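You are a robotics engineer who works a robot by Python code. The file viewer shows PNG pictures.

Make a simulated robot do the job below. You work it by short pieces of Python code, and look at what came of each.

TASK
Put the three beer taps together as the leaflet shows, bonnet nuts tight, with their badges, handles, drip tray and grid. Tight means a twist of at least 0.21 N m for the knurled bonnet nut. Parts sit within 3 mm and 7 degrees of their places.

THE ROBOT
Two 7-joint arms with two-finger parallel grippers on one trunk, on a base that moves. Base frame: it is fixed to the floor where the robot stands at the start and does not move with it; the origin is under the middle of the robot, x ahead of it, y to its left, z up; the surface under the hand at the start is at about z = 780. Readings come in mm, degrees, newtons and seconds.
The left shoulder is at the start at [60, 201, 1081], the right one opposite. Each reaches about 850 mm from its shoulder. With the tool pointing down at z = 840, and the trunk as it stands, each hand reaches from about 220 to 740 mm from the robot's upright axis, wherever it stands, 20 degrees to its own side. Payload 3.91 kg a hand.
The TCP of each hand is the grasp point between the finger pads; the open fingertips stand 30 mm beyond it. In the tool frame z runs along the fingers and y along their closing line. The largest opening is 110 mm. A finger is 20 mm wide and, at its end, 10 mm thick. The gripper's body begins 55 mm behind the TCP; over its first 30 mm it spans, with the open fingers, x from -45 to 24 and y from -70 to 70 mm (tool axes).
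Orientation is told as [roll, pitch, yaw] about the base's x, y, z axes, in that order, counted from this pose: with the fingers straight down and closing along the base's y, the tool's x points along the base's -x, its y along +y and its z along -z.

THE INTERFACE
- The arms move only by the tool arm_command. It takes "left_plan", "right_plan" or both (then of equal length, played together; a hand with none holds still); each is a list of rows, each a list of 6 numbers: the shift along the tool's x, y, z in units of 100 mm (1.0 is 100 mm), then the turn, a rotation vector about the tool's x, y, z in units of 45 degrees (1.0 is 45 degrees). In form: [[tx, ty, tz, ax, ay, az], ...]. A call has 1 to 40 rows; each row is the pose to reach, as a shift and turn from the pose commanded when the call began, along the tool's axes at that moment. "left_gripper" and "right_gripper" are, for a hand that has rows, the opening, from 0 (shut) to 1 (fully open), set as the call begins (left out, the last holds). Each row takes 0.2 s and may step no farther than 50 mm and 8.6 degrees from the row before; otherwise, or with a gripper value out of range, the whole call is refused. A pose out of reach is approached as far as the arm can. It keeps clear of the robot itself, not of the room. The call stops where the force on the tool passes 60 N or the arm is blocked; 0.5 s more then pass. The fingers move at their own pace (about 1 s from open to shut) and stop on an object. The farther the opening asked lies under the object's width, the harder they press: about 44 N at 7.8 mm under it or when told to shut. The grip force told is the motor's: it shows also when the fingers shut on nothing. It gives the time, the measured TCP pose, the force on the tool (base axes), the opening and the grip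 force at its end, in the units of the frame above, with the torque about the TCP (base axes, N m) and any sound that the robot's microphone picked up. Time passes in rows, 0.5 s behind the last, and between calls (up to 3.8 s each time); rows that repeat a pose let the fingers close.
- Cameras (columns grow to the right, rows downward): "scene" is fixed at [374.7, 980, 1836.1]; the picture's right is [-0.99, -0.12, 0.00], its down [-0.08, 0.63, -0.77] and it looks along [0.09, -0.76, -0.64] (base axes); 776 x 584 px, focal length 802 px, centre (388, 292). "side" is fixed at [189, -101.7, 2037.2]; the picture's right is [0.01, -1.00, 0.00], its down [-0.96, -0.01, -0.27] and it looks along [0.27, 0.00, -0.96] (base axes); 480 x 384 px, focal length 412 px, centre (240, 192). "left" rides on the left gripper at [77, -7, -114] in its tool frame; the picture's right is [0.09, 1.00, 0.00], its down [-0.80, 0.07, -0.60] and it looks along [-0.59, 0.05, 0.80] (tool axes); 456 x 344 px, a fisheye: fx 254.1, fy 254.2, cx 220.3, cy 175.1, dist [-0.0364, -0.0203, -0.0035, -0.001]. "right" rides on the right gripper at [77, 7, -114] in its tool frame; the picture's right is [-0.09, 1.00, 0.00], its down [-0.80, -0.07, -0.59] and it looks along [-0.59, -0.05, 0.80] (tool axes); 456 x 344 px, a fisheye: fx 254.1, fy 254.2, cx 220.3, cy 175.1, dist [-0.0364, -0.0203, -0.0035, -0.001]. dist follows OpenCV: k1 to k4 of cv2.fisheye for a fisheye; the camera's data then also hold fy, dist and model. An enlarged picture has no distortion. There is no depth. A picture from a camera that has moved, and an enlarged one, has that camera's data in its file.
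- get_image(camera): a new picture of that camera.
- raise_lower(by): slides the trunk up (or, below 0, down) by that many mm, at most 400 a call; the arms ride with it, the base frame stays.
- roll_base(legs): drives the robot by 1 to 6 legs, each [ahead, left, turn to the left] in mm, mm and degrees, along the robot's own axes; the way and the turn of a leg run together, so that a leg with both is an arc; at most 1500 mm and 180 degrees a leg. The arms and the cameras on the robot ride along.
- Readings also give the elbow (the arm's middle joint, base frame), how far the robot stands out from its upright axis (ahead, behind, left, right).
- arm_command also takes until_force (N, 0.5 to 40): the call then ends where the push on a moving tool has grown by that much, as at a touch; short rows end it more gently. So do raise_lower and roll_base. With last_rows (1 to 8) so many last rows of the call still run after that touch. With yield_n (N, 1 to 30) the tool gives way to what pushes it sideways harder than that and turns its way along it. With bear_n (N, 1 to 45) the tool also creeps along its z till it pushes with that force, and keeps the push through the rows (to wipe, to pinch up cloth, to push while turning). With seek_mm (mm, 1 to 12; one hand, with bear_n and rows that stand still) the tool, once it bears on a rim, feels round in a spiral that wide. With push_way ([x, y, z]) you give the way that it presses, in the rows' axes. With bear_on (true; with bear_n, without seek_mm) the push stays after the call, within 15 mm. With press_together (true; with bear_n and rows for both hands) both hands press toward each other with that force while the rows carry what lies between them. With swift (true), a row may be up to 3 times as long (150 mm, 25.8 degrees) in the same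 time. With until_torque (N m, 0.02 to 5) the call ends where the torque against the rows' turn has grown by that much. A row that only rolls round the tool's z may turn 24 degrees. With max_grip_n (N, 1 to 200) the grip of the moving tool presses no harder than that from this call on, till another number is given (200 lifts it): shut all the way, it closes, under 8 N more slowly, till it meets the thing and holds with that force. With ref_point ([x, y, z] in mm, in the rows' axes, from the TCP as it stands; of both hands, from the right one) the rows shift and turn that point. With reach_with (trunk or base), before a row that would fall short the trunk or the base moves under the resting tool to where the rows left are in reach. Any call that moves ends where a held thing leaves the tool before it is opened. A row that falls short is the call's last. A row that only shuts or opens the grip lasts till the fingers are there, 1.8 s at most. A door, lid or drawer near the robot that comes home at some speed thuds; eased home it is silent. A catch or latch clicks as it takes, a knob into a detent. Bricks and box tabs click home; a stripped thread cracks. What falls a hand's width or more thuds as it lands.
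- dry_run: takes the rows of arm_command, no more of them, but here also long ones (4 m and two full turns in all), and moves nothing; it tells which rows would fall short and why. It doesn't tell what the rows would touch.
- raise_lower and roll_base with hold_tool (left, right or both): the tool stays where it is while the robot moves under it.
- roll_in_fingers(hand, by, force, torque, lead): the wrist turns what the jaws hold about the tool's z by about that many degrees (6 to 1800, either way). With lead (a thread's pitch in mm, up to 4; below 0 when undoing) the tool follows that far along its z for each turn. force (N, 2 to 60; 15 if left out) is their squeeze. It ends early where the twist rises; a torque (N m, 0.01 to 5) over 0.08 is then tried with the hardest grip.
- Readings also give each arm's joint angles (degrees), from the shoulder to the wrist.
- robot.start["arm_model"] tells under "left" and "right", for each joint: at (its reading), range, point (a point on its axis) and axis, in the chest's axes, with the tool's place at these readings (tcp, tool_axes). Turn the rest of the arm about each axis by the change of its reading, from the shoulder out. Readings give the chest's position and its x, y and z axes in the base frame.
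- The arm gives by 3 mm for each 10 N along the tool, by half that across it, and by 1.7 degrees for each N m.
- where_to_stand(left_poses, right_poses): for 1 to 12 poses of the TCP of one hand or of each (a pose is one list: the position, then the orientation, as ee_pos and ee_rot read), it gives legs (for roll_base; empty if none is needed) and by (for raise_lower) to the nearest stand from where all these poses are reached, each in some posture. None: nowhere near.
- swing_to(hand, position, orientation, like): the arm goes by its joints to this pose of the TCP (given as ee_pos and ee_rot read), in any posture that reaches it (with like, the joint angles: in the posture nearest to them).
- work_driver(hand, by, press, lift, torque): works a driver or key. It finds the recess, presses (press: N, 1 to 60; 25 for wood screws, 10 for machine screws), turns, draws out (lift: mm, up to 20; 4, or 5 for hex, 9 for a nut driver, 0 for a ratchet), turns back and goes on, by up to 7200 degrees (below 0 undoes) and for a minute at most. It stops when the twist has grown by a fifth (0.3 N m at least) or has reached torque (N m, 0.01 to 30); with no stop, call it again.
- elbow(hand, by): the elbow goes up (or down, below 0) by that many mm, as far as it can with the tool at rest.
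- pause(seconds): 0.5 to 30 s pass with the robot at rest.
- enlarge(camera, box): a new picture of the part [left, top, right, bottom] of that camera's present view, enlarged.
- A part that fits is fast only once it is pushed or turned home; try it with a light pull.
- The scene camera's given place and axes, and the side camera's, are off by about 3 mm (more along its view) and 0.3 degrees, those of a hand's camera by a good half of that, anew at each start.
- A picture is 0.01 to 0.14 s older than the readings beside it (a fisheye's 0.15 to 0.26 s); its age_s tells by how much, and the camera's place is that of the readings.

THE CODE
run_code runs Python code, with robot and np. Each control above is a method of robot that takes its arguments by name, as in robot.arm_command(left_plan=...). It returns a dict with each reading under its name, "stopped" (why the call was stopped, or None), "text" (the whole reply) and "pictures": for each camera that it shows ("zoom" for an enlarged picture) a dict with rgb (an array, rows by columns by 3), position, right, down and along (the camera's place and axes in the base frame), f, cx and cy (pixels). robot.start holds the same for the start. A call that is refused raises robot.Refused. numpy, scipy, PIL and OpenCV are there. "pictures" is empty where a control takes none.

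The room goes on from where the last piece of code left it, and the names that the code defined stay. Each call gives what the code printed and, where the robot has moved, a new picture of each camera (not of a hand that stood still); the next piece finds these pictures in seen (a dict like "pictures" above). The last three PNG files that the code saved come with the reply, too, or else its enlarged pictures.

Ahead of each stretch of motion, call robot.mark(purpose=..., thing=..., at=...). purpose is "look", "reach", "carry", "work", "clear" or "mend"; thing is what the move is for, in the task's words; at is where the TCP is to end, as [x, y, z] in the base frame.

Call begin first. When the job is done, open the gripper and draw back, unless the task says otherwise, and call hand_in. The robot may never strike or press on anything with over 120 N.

Request:
begin()

```text
The code runs in /workdir/runs/start0.
time_s: 0.0
left_ee_pos: [442.8, 253.1, 1173.8]
left_ee_rot: [0.0, 0.0, 0.0]
left_contact_force: [0.2, -0.4, -0.4]
left_wrist_torque: [0.03, -0.01, 0.01]
left_opening: 110.0
left_grasp_force: 0.1
left_joint angles: [-6.9, 12.6, 1.5, 83.0, -20.2, 87.6, 9.8]
left_elbow: [134.2, 307.0, 1395.6]
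right_ee_pos: [423.5, -135.1, 1209.3]
right_ee_rot: [-0.1, 0.1, 0.1]
right_contact_force: [0.5, -0.2, -0.4]
right_wrist_torque: [0.02, 0.01, 0.01]
right_opening: 110.0
right_grasp_force: 0.1
right_joint angles: [-31.8, 16.1, -7.7, 80.4, -16.1, 92.1, 24.8]
right_elbow: [140.2, -269.5, 1403.7]
trunk travel left (down, up): [-525.0, 65.0]
robot x, y, heading: [3.0, -2.0, -0.0]
stands out: [488.0, 287.0, 373.0, 339.0]
chest position: [1.1, 0.0, 1080.3]
chest axes: [[1.0, 0.0, -0.0016], [0.0, 1.0, -0.0003], [0.0016, 0.0003, 1.0]]
at 0 s; pictures: scene, right, left, side
```

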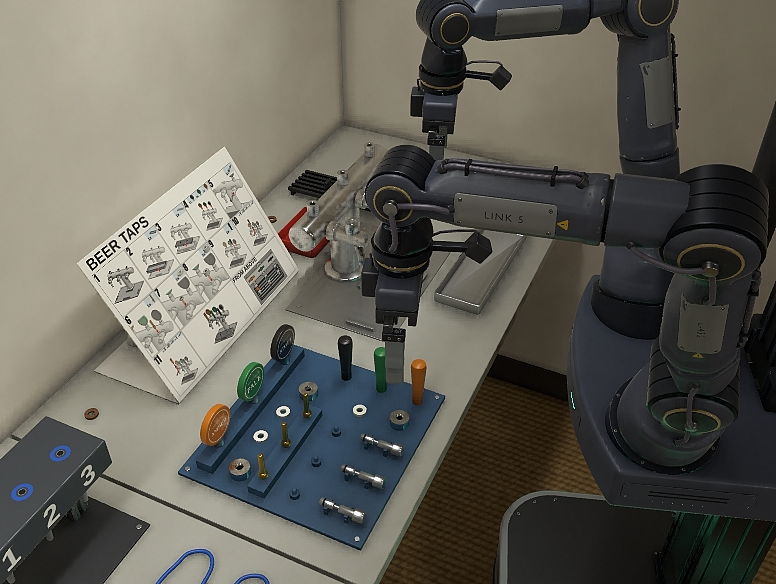

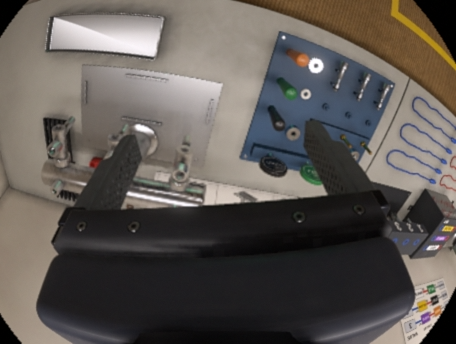

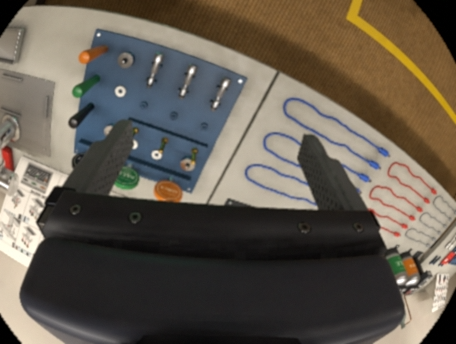

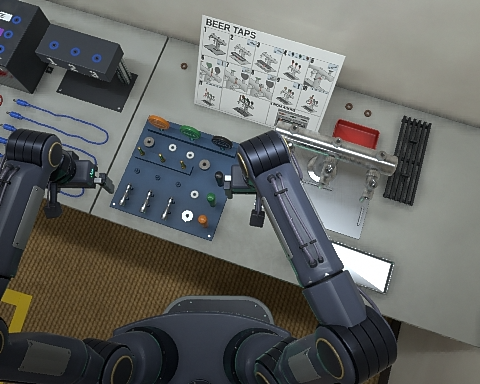

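```python
from PIL import Image
import cv2
print(robot.start.keys())
print(robot.start['arm_model'])
def save(p,name,scale=1):
    im=Image.fromarray(p['rgb'] if isinstance(p,dict) else p)
    if scale!=1: im=im.resize((int(im.width*scale),int(im.height*scale)),Image.LANCZOS)
    im.save(name)
r=robot.enlarge(camera='side',box=[190,10,350,138]); z=r['pictures']['zoom']; print({k:(v if k!='rgb' else v.shape) for k,v in z.items()})
save(z,'a.png')
r=robot.enlarge(camera='scene',box=[70,140,310,410]); save(r['pictures']['zoom'],'b.png');print(r['pictures']['zoom']['rgb'].shape)
r=robot.enlarge(camera='scene',box=[170,315,450,555]); save(r['pictures']['zoom'],'c.png')
```

```text
dict_keys(['stopped', 'text', 'time_s', 'left_ee_pos', 'left_ee_rot', 'left_contact_force', 'left_wrist_torque', 'left_opening', 'left_grasp_force', 'left_joint angles', 'left_elbow', 'right_ee_pos', 'right_ee_rot', 'right_contact_force', 'right_wrist_torque', 'right_opening', 'right_grasp_force', 'right_joint angles', 'right_elbow', 'trunk travel left (down, up)', 'robot x, y, heading', 'stands out', 'chest position', 'chest axes', 'pictures', 'arm_model'])
{'left': {'at': [-6.91, 12.64, 1.52, 82.98, -20.18, 87.57, 9.83], 'range': [[-129.0, 129.0], [-84.0, 118.0], [-147.0, 147.0], [2.0, 152.0], [-164.0, 164.0], [-115.0, 115.0], [-172.0, 172.0]], 'point': [[58.5, 146.0, -150.8], [58.3, 201.1, 0.4], [80.2, 232.5, 94.3], [131.2, 305.8, 313.4], [229.5, 288.8, 309.3], [438.4, 252.6, 300.8], [438.6, 252.6, 230.8]], 'axis': [[-0.0015, 0.3427, 0.9395], [0.1209, 0.9326, -0.34], [-0.2158, -0.3096, -0.9261], [0.1465, 0.9274, -0.3442], [-0.9845, 0.1705, 0.0404], [0.1707, 0.9853, 0.0006], [-0.0021, -0.0002, 1.0]], 'slides': [False, False, False, False, False, False, False], 'tcp': [438.9, 252.6, 95.8], 'tool_axes':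 [[-1.0, 0.0, -0.0021], [0.0, 1.0, 0.0002], [0.0021, 0.0002, -1.0]]}, 'right': {'at': [-31.79, 16.06, -7.69, 80.36, -16.11, 92.07, 24.81], 'range': [[-129.0, 129.0], [-84.0, 118.0], [-147.0, 147.0], [2.0, 152.0], [-164.0, 164.0], [-115.0, 115.0], [-172.0, 172.0]], 'point': [[58.5, -146.5, -150.9], [58.3, -201.7, 0.3], [82.0, -221.2, 96.9], [137.3, -266.9, 322.4], [227.8, -225.0, 326.2], [420.2, -135.9, 334.3], [420.4, -135.9, 264.3]], 'axis': [[0.0015, 0.3431, -0.9393], [-0.5272, 0.7984, 0.2908], [0.2337, -0.1928, 0.953], [-0.4132, 0.8675, 0.2769], [0.9069, 0.4197, 0.0382], [-0.42, 0.9075, -0.0005], [0.0021, 0.0004, -1.0]], 'slides': [False, False, False, False, False, False, False], 'tcp': [420.7, -135.8, 129.3], 'tool_axes': [[-1.0, -0.0004, -0.0021], [-0.0004, 1.0, 0.0004], [0.0021, 0.0004, -1.0]]}}
{'position': array([ 189. , -101.7, 2037.2]), 'right': array([ 0.0124, -0.9999,  0.    ]), 'down': array([-0.9622, -0.012 , -0.2722]), 'along': array([ 0.2722,  0.0034, -0.9622]), 'f': 1237.4, 'cx': 150.0, 'cy': 546.0, 'age_s': 0.039, 'rgb': (384, 480, 3)}
(584, 776, 3)
at 0 s; pictures: a.png, b.png, c.png
```

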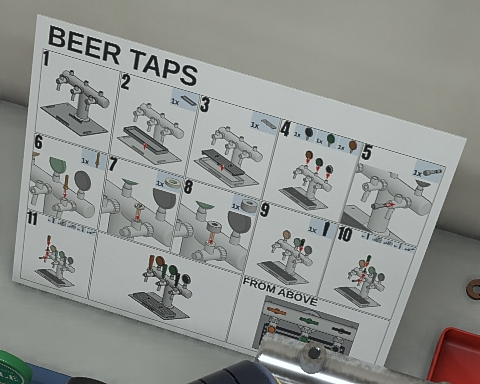

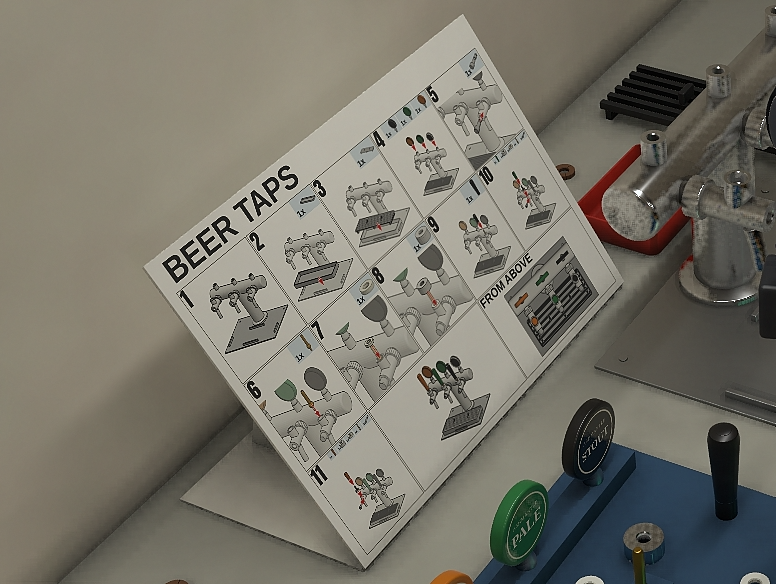

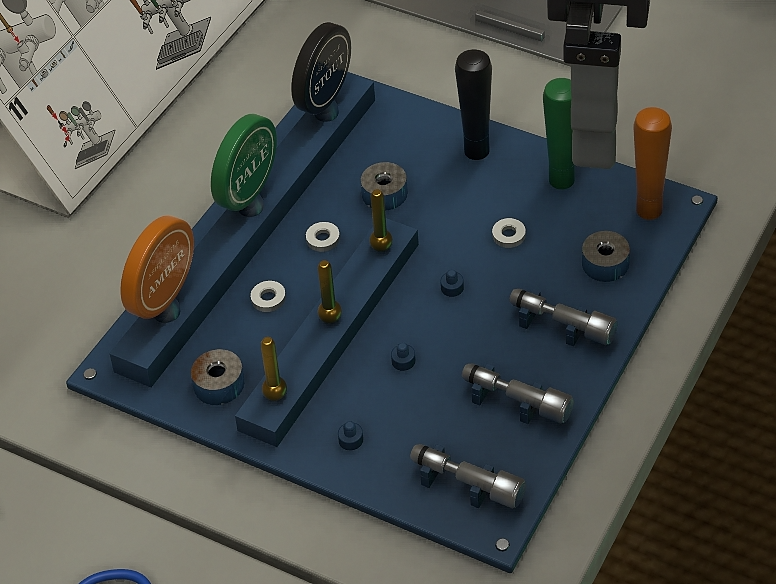

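```python
def zoom(cam,box):
    return robot.enlarge(camera=cam,box=[float(b) for b in box])['pictures']['zoom']
def mosaic(cam,box,mag=6):
    W,H={'scene':(776,584),'side':(480,384),'left':(456,344),'right':(456,344)}[cam]
    w,h=W/mag,H/mag
    nx=int(np.ceil((box[2]-box[0])/w)); ny=int(np.ceil((box[3]-box[1])/h))
    rows=[];first=None
    for j in range(ny):
        row=[]
        for i in range(nx):
            p=zoom(cam,[box[0]+i*w,box[1]+j*h,box[0]+(i+1)*w,box[1]+(j+1)*h])
            if first is None: first=p
            row.append(p['rgb'])
        rows.append(np.hstack(row))
    q=dict(first); q['rgb']=np.vstack(rows); return q
ms=mosaic('side',[190,10,350,138]); print(ms['rgb'].shape,ms['f'],ms['cx'],ms['cy'])
save(ms,'a.png',1.7)
mc=mosaic('scene',[70,140,310,410]); print(mc['rgb'].shape,mc['f'],mc['cx'],mc['cy'])
save(mc,'b.png')
```

```text
(768, 960, 3) 2474.9 300.0 1092.0
(1752, 1552, 3) 4814.8 1908.5 912.3
at 0 s; pictures: a.png, b.png
```

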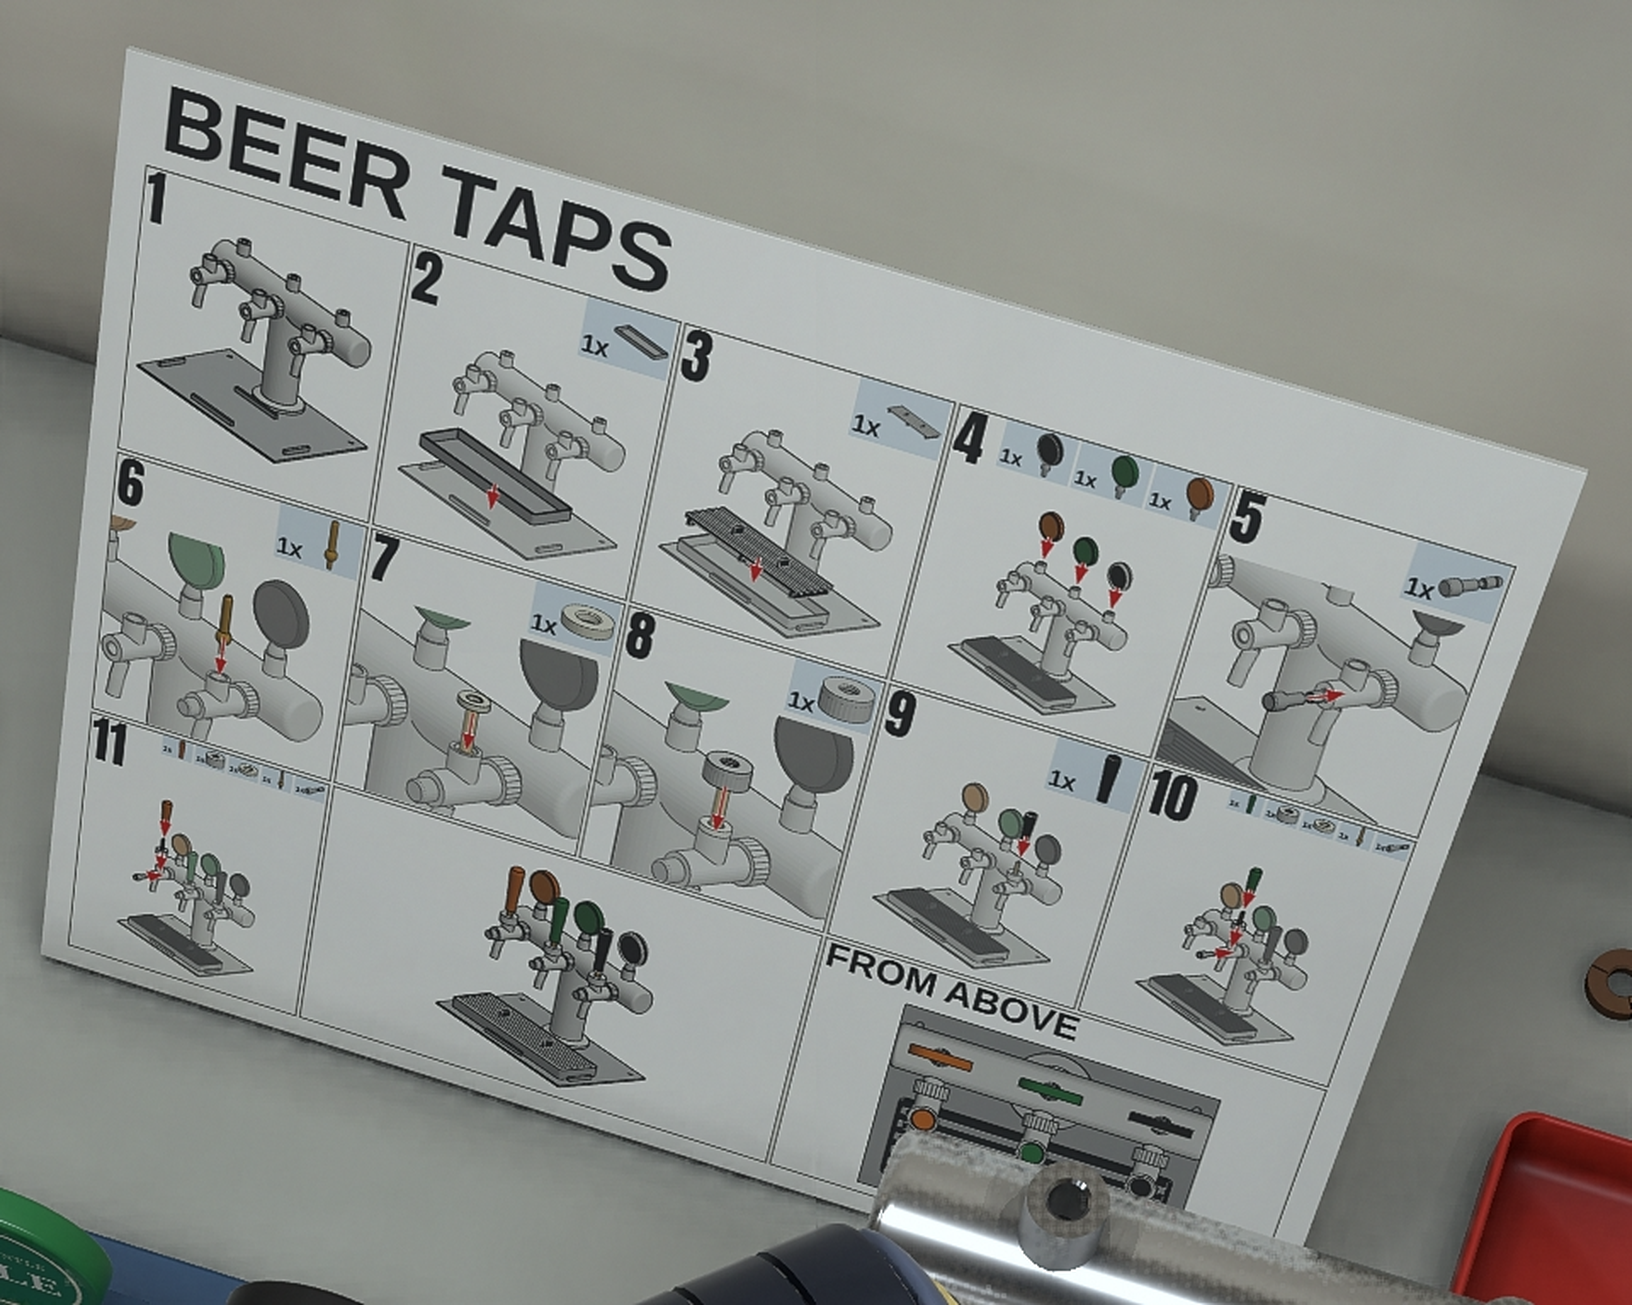

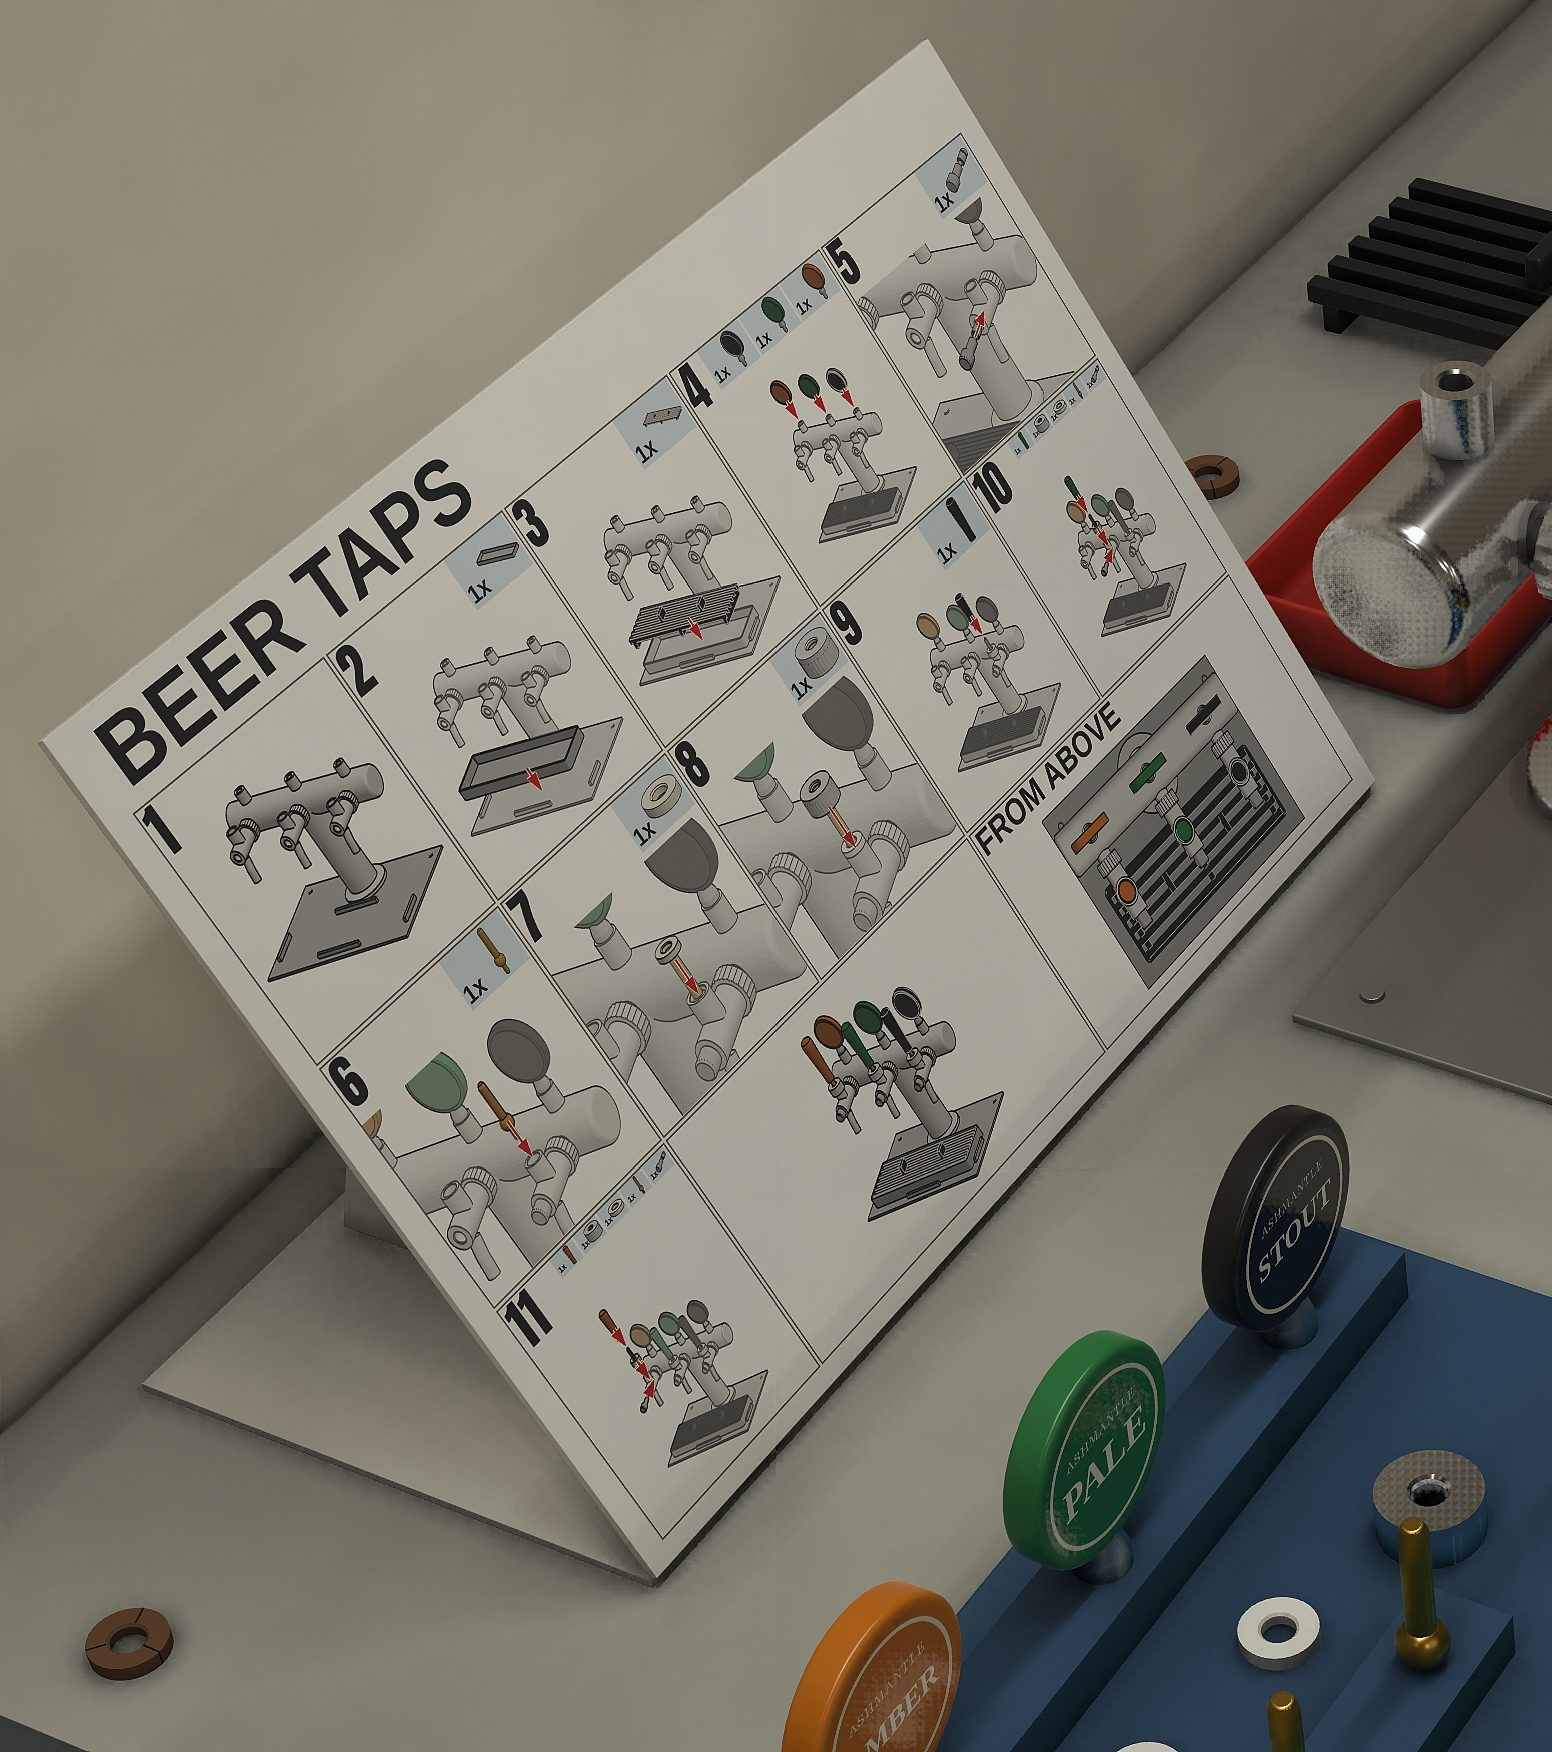

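```python
S1=mosaic('side',[270,100,430,292]); save(S1,'a.png',1.5)
S2=mosaic('side',[90,110,250,238+0]); save(S2,'b.png',1.5)
C1=mosaic('scene',[270,130,528,324]); save(C1,'c.png')
```

```text
at 0 s; pictures: a.png, b.png, c.png
```

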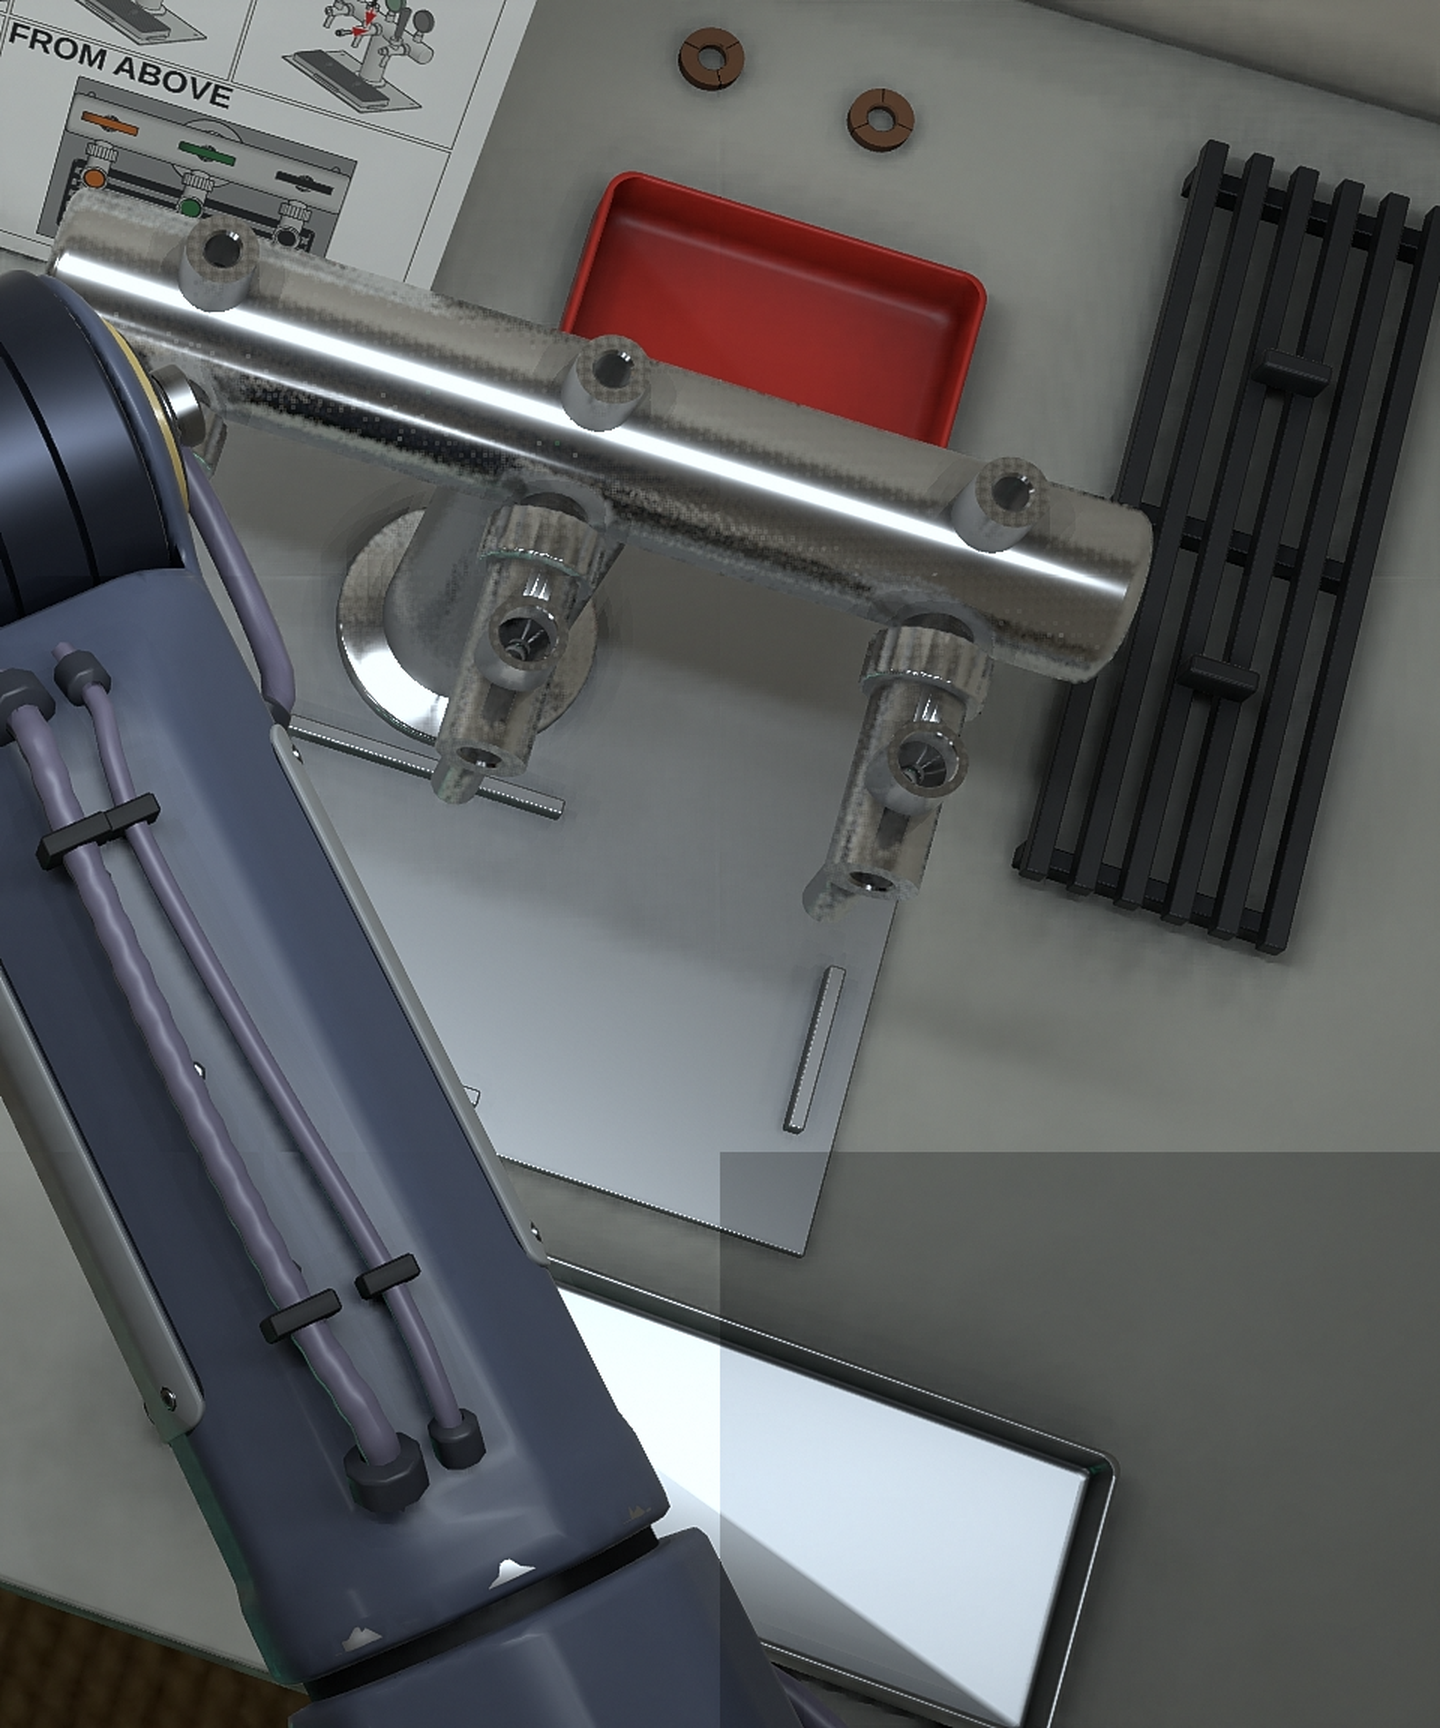

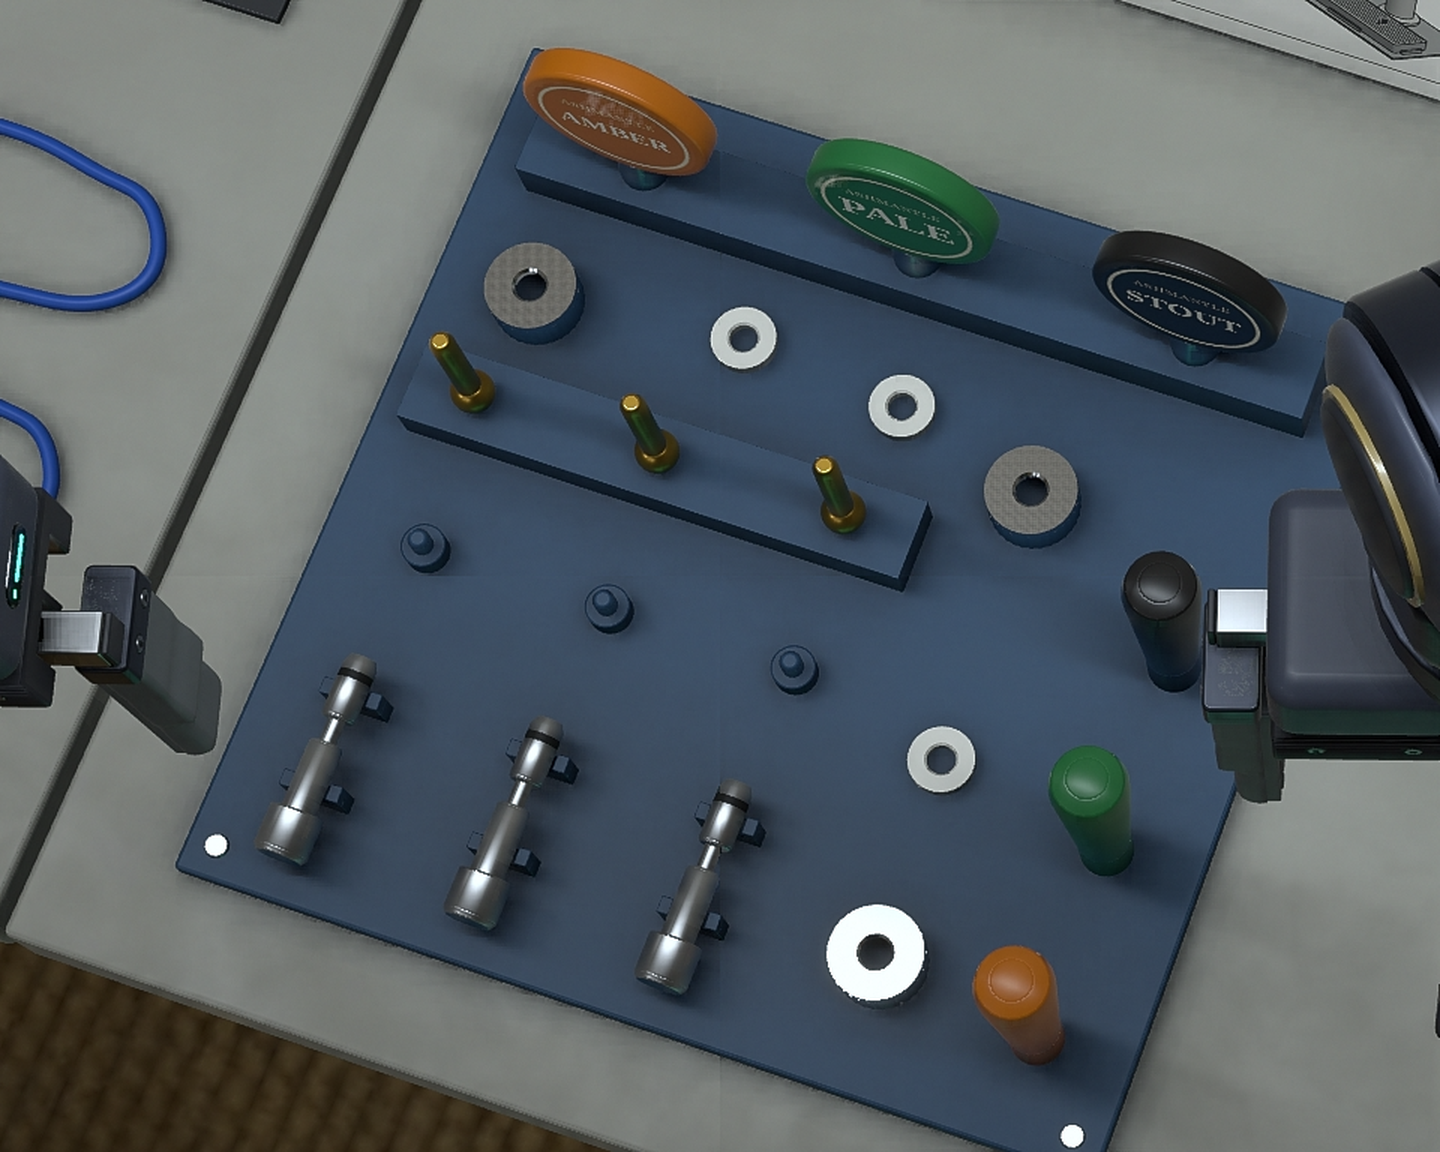

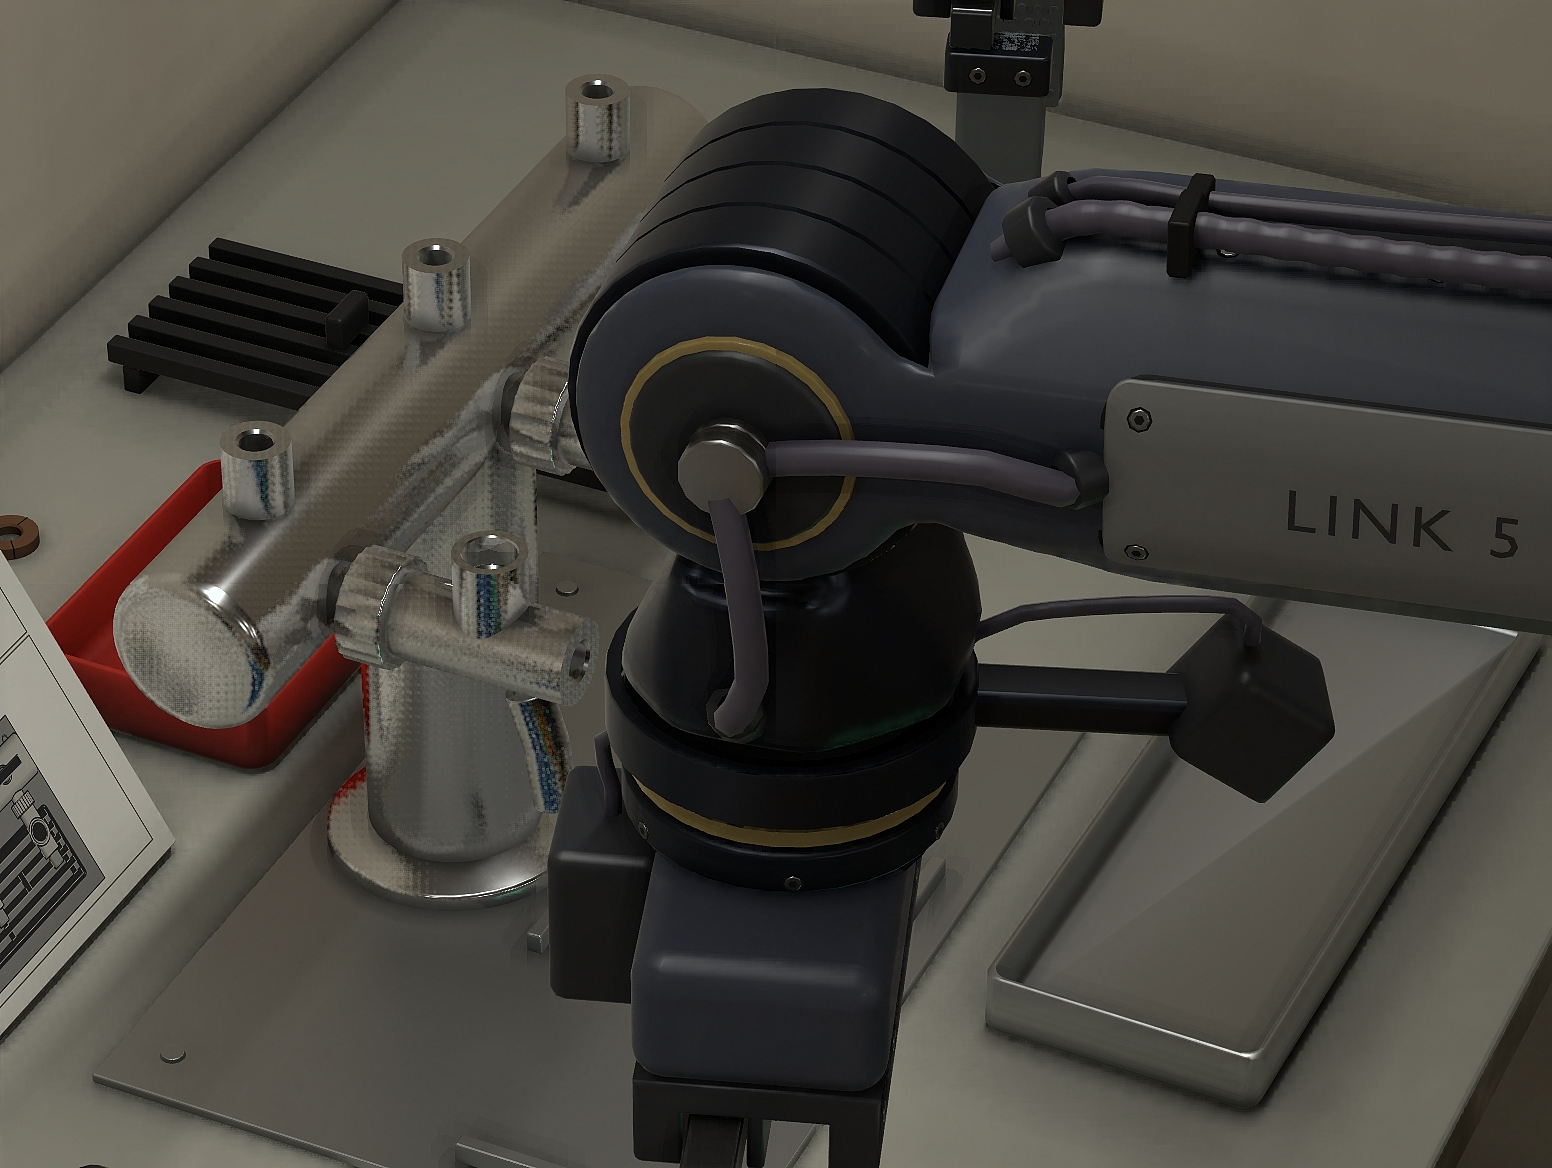

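```python
C2=mosaic('scene',[180,320,438,514+20]); save(C2,'a.png')
R0=zoom('right',[20,0,260,220]); save(R0,'b.png',2.5)
R1=zoom('right',[230,20,410,190]); save(R1,'c.png',2.5)
print({k:v for k,v in R0.items() if k!='rgb'},R0['rgb'].shape)
print({k:v for k,v in robot.start['pictures']['right'].items() if k!='rgb'})
print({k:v for k,v in robot.start['pictures']['scene'].items() if k!='rgb'})
```

```text
Traceback (most recent call last):
  File "code4", line 2, in <module>
    C2=mosaic('scene',[180,320,438,514+20]); save(C2,'a.png')
  File "code2", line 12, in mosaic
    p=zoom(cam,[box[0]+i*w,box[1]+j*h,box[0]+(i+1)*w,box[1]+(j+1)*h])
  File "code2", line 3, in zoom
    return robot.enlarge(camera=cam,box=[float(b) for b in box])['pictures']['zoom']
           ~~~~~~~~~~~~~^^^^^^^^^^^^^^^^^^^^^^^^^^^^^^^^^^^^^^^^
Refused: 612.0 is not a number from 0 to 584
at 0 s; pictures: 030_zoom.png, 031_zoom.png, 032_zoom.png
```

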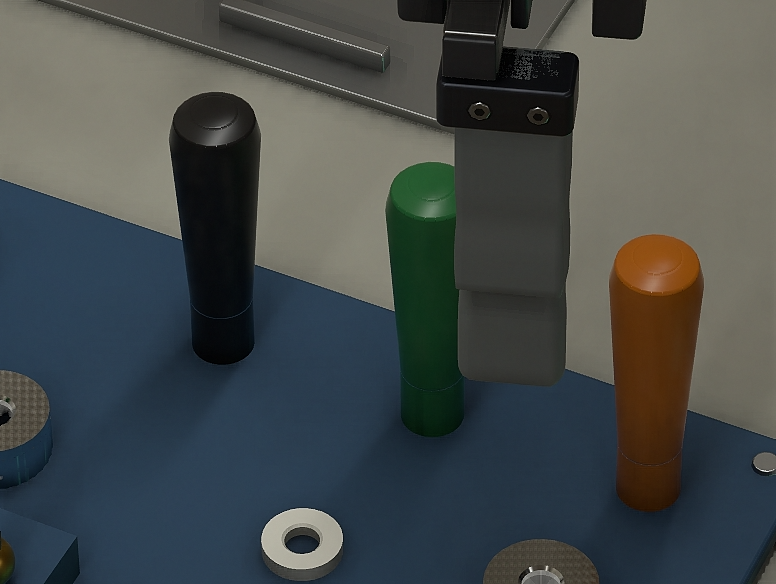

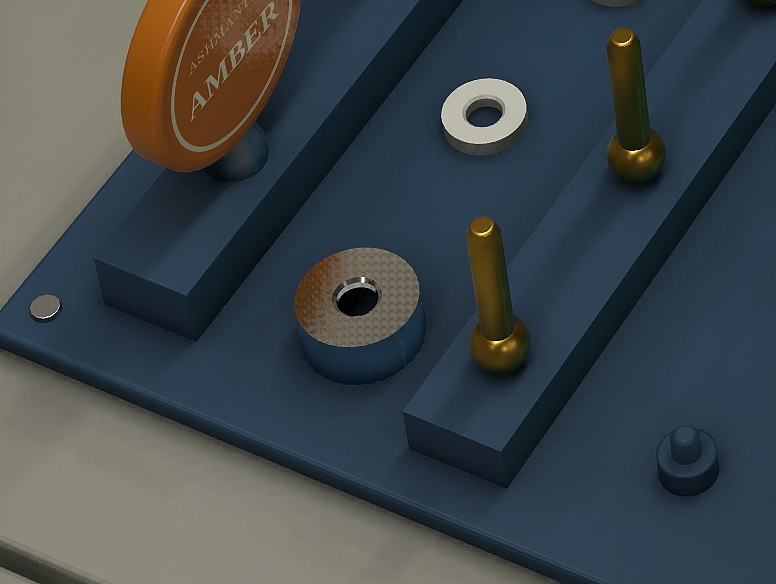

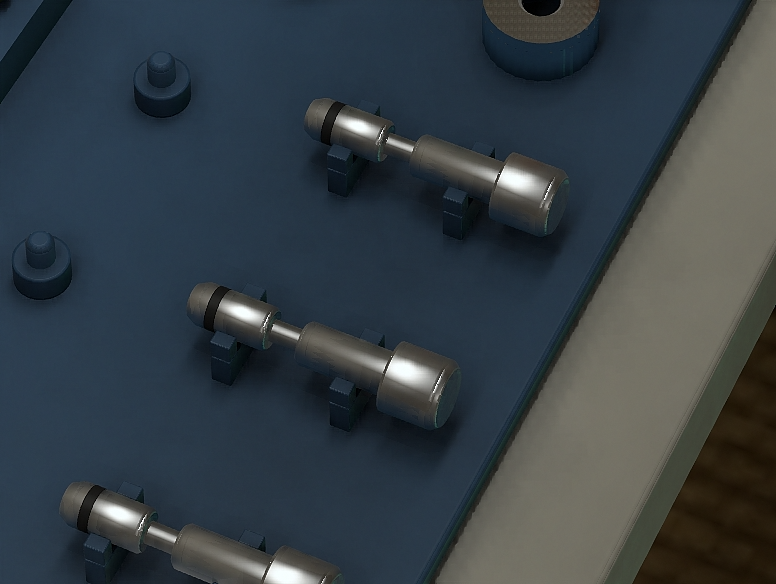

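```python
C2=mosaic('scene',[185,290,443,580]); save(C2,'a.png')
R0=zoom('right',[20,0,260,220]); save(R0,'b.png',2.5)
R1=zoom('right',[230,20,410,190]); save(R1,'c.png',2.5)
print({k:v for k,v in R0.items() if k!='rgb'},R0['rgb'].shape)
print({k:v for k,v in robot.start['pictures']['right'].items() if k!='rgb'})
print({k:v for k,v in robot.start['pictures']['scene'].items() if k!='rgb'})
```

```text
{'position': array([ 347.2, -128.7, 1323.5]), 'right': array([ 8.780e-02,  9.962e-01, -2.000e-04]), 'down': array([ 0.8026, -0.0706,  0.5924]), 'along': array([ 0.5901, -0.0521, -0.8056]), 'f': 190.9, 'cx': 409.3, 'cy': 409.3, 'age_s': 0.222} (456, 456, 3)
{'position': array([ 347.2, -128.7, 1323.5]), 'right': array([ 8.780e-02,  9.962e-01, -2.000e-04]), 'down': array([ 0.8026, -0.0706,  0.5924]), 'along': array([ 0.5901, -0.0521, -0.8056]), 'f': 254.1, 'cx': 220.3, 'cy': 175.1, 'fy': 254.2, 'dist': array([-0.0364, -0.0203, -0.0035, -0.001 ]), 'model': 'fisheye', 'age_s': 0.222}
{'position': array([ 374.7,  980. , 1836.1]), 'right': array([-0.9926, -0.1217,  0.    ]), 'down': array([-0.0776,  0.6331, -0.7702]), 'along': array([ 0.0937, -0.7644, -0.6378]), 'f': 802.3, 'cx': 388.0, 'cy': 292.0, 'age_s': 0.025}
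at 0 s; pictures: a.png, b.png, c.png
```

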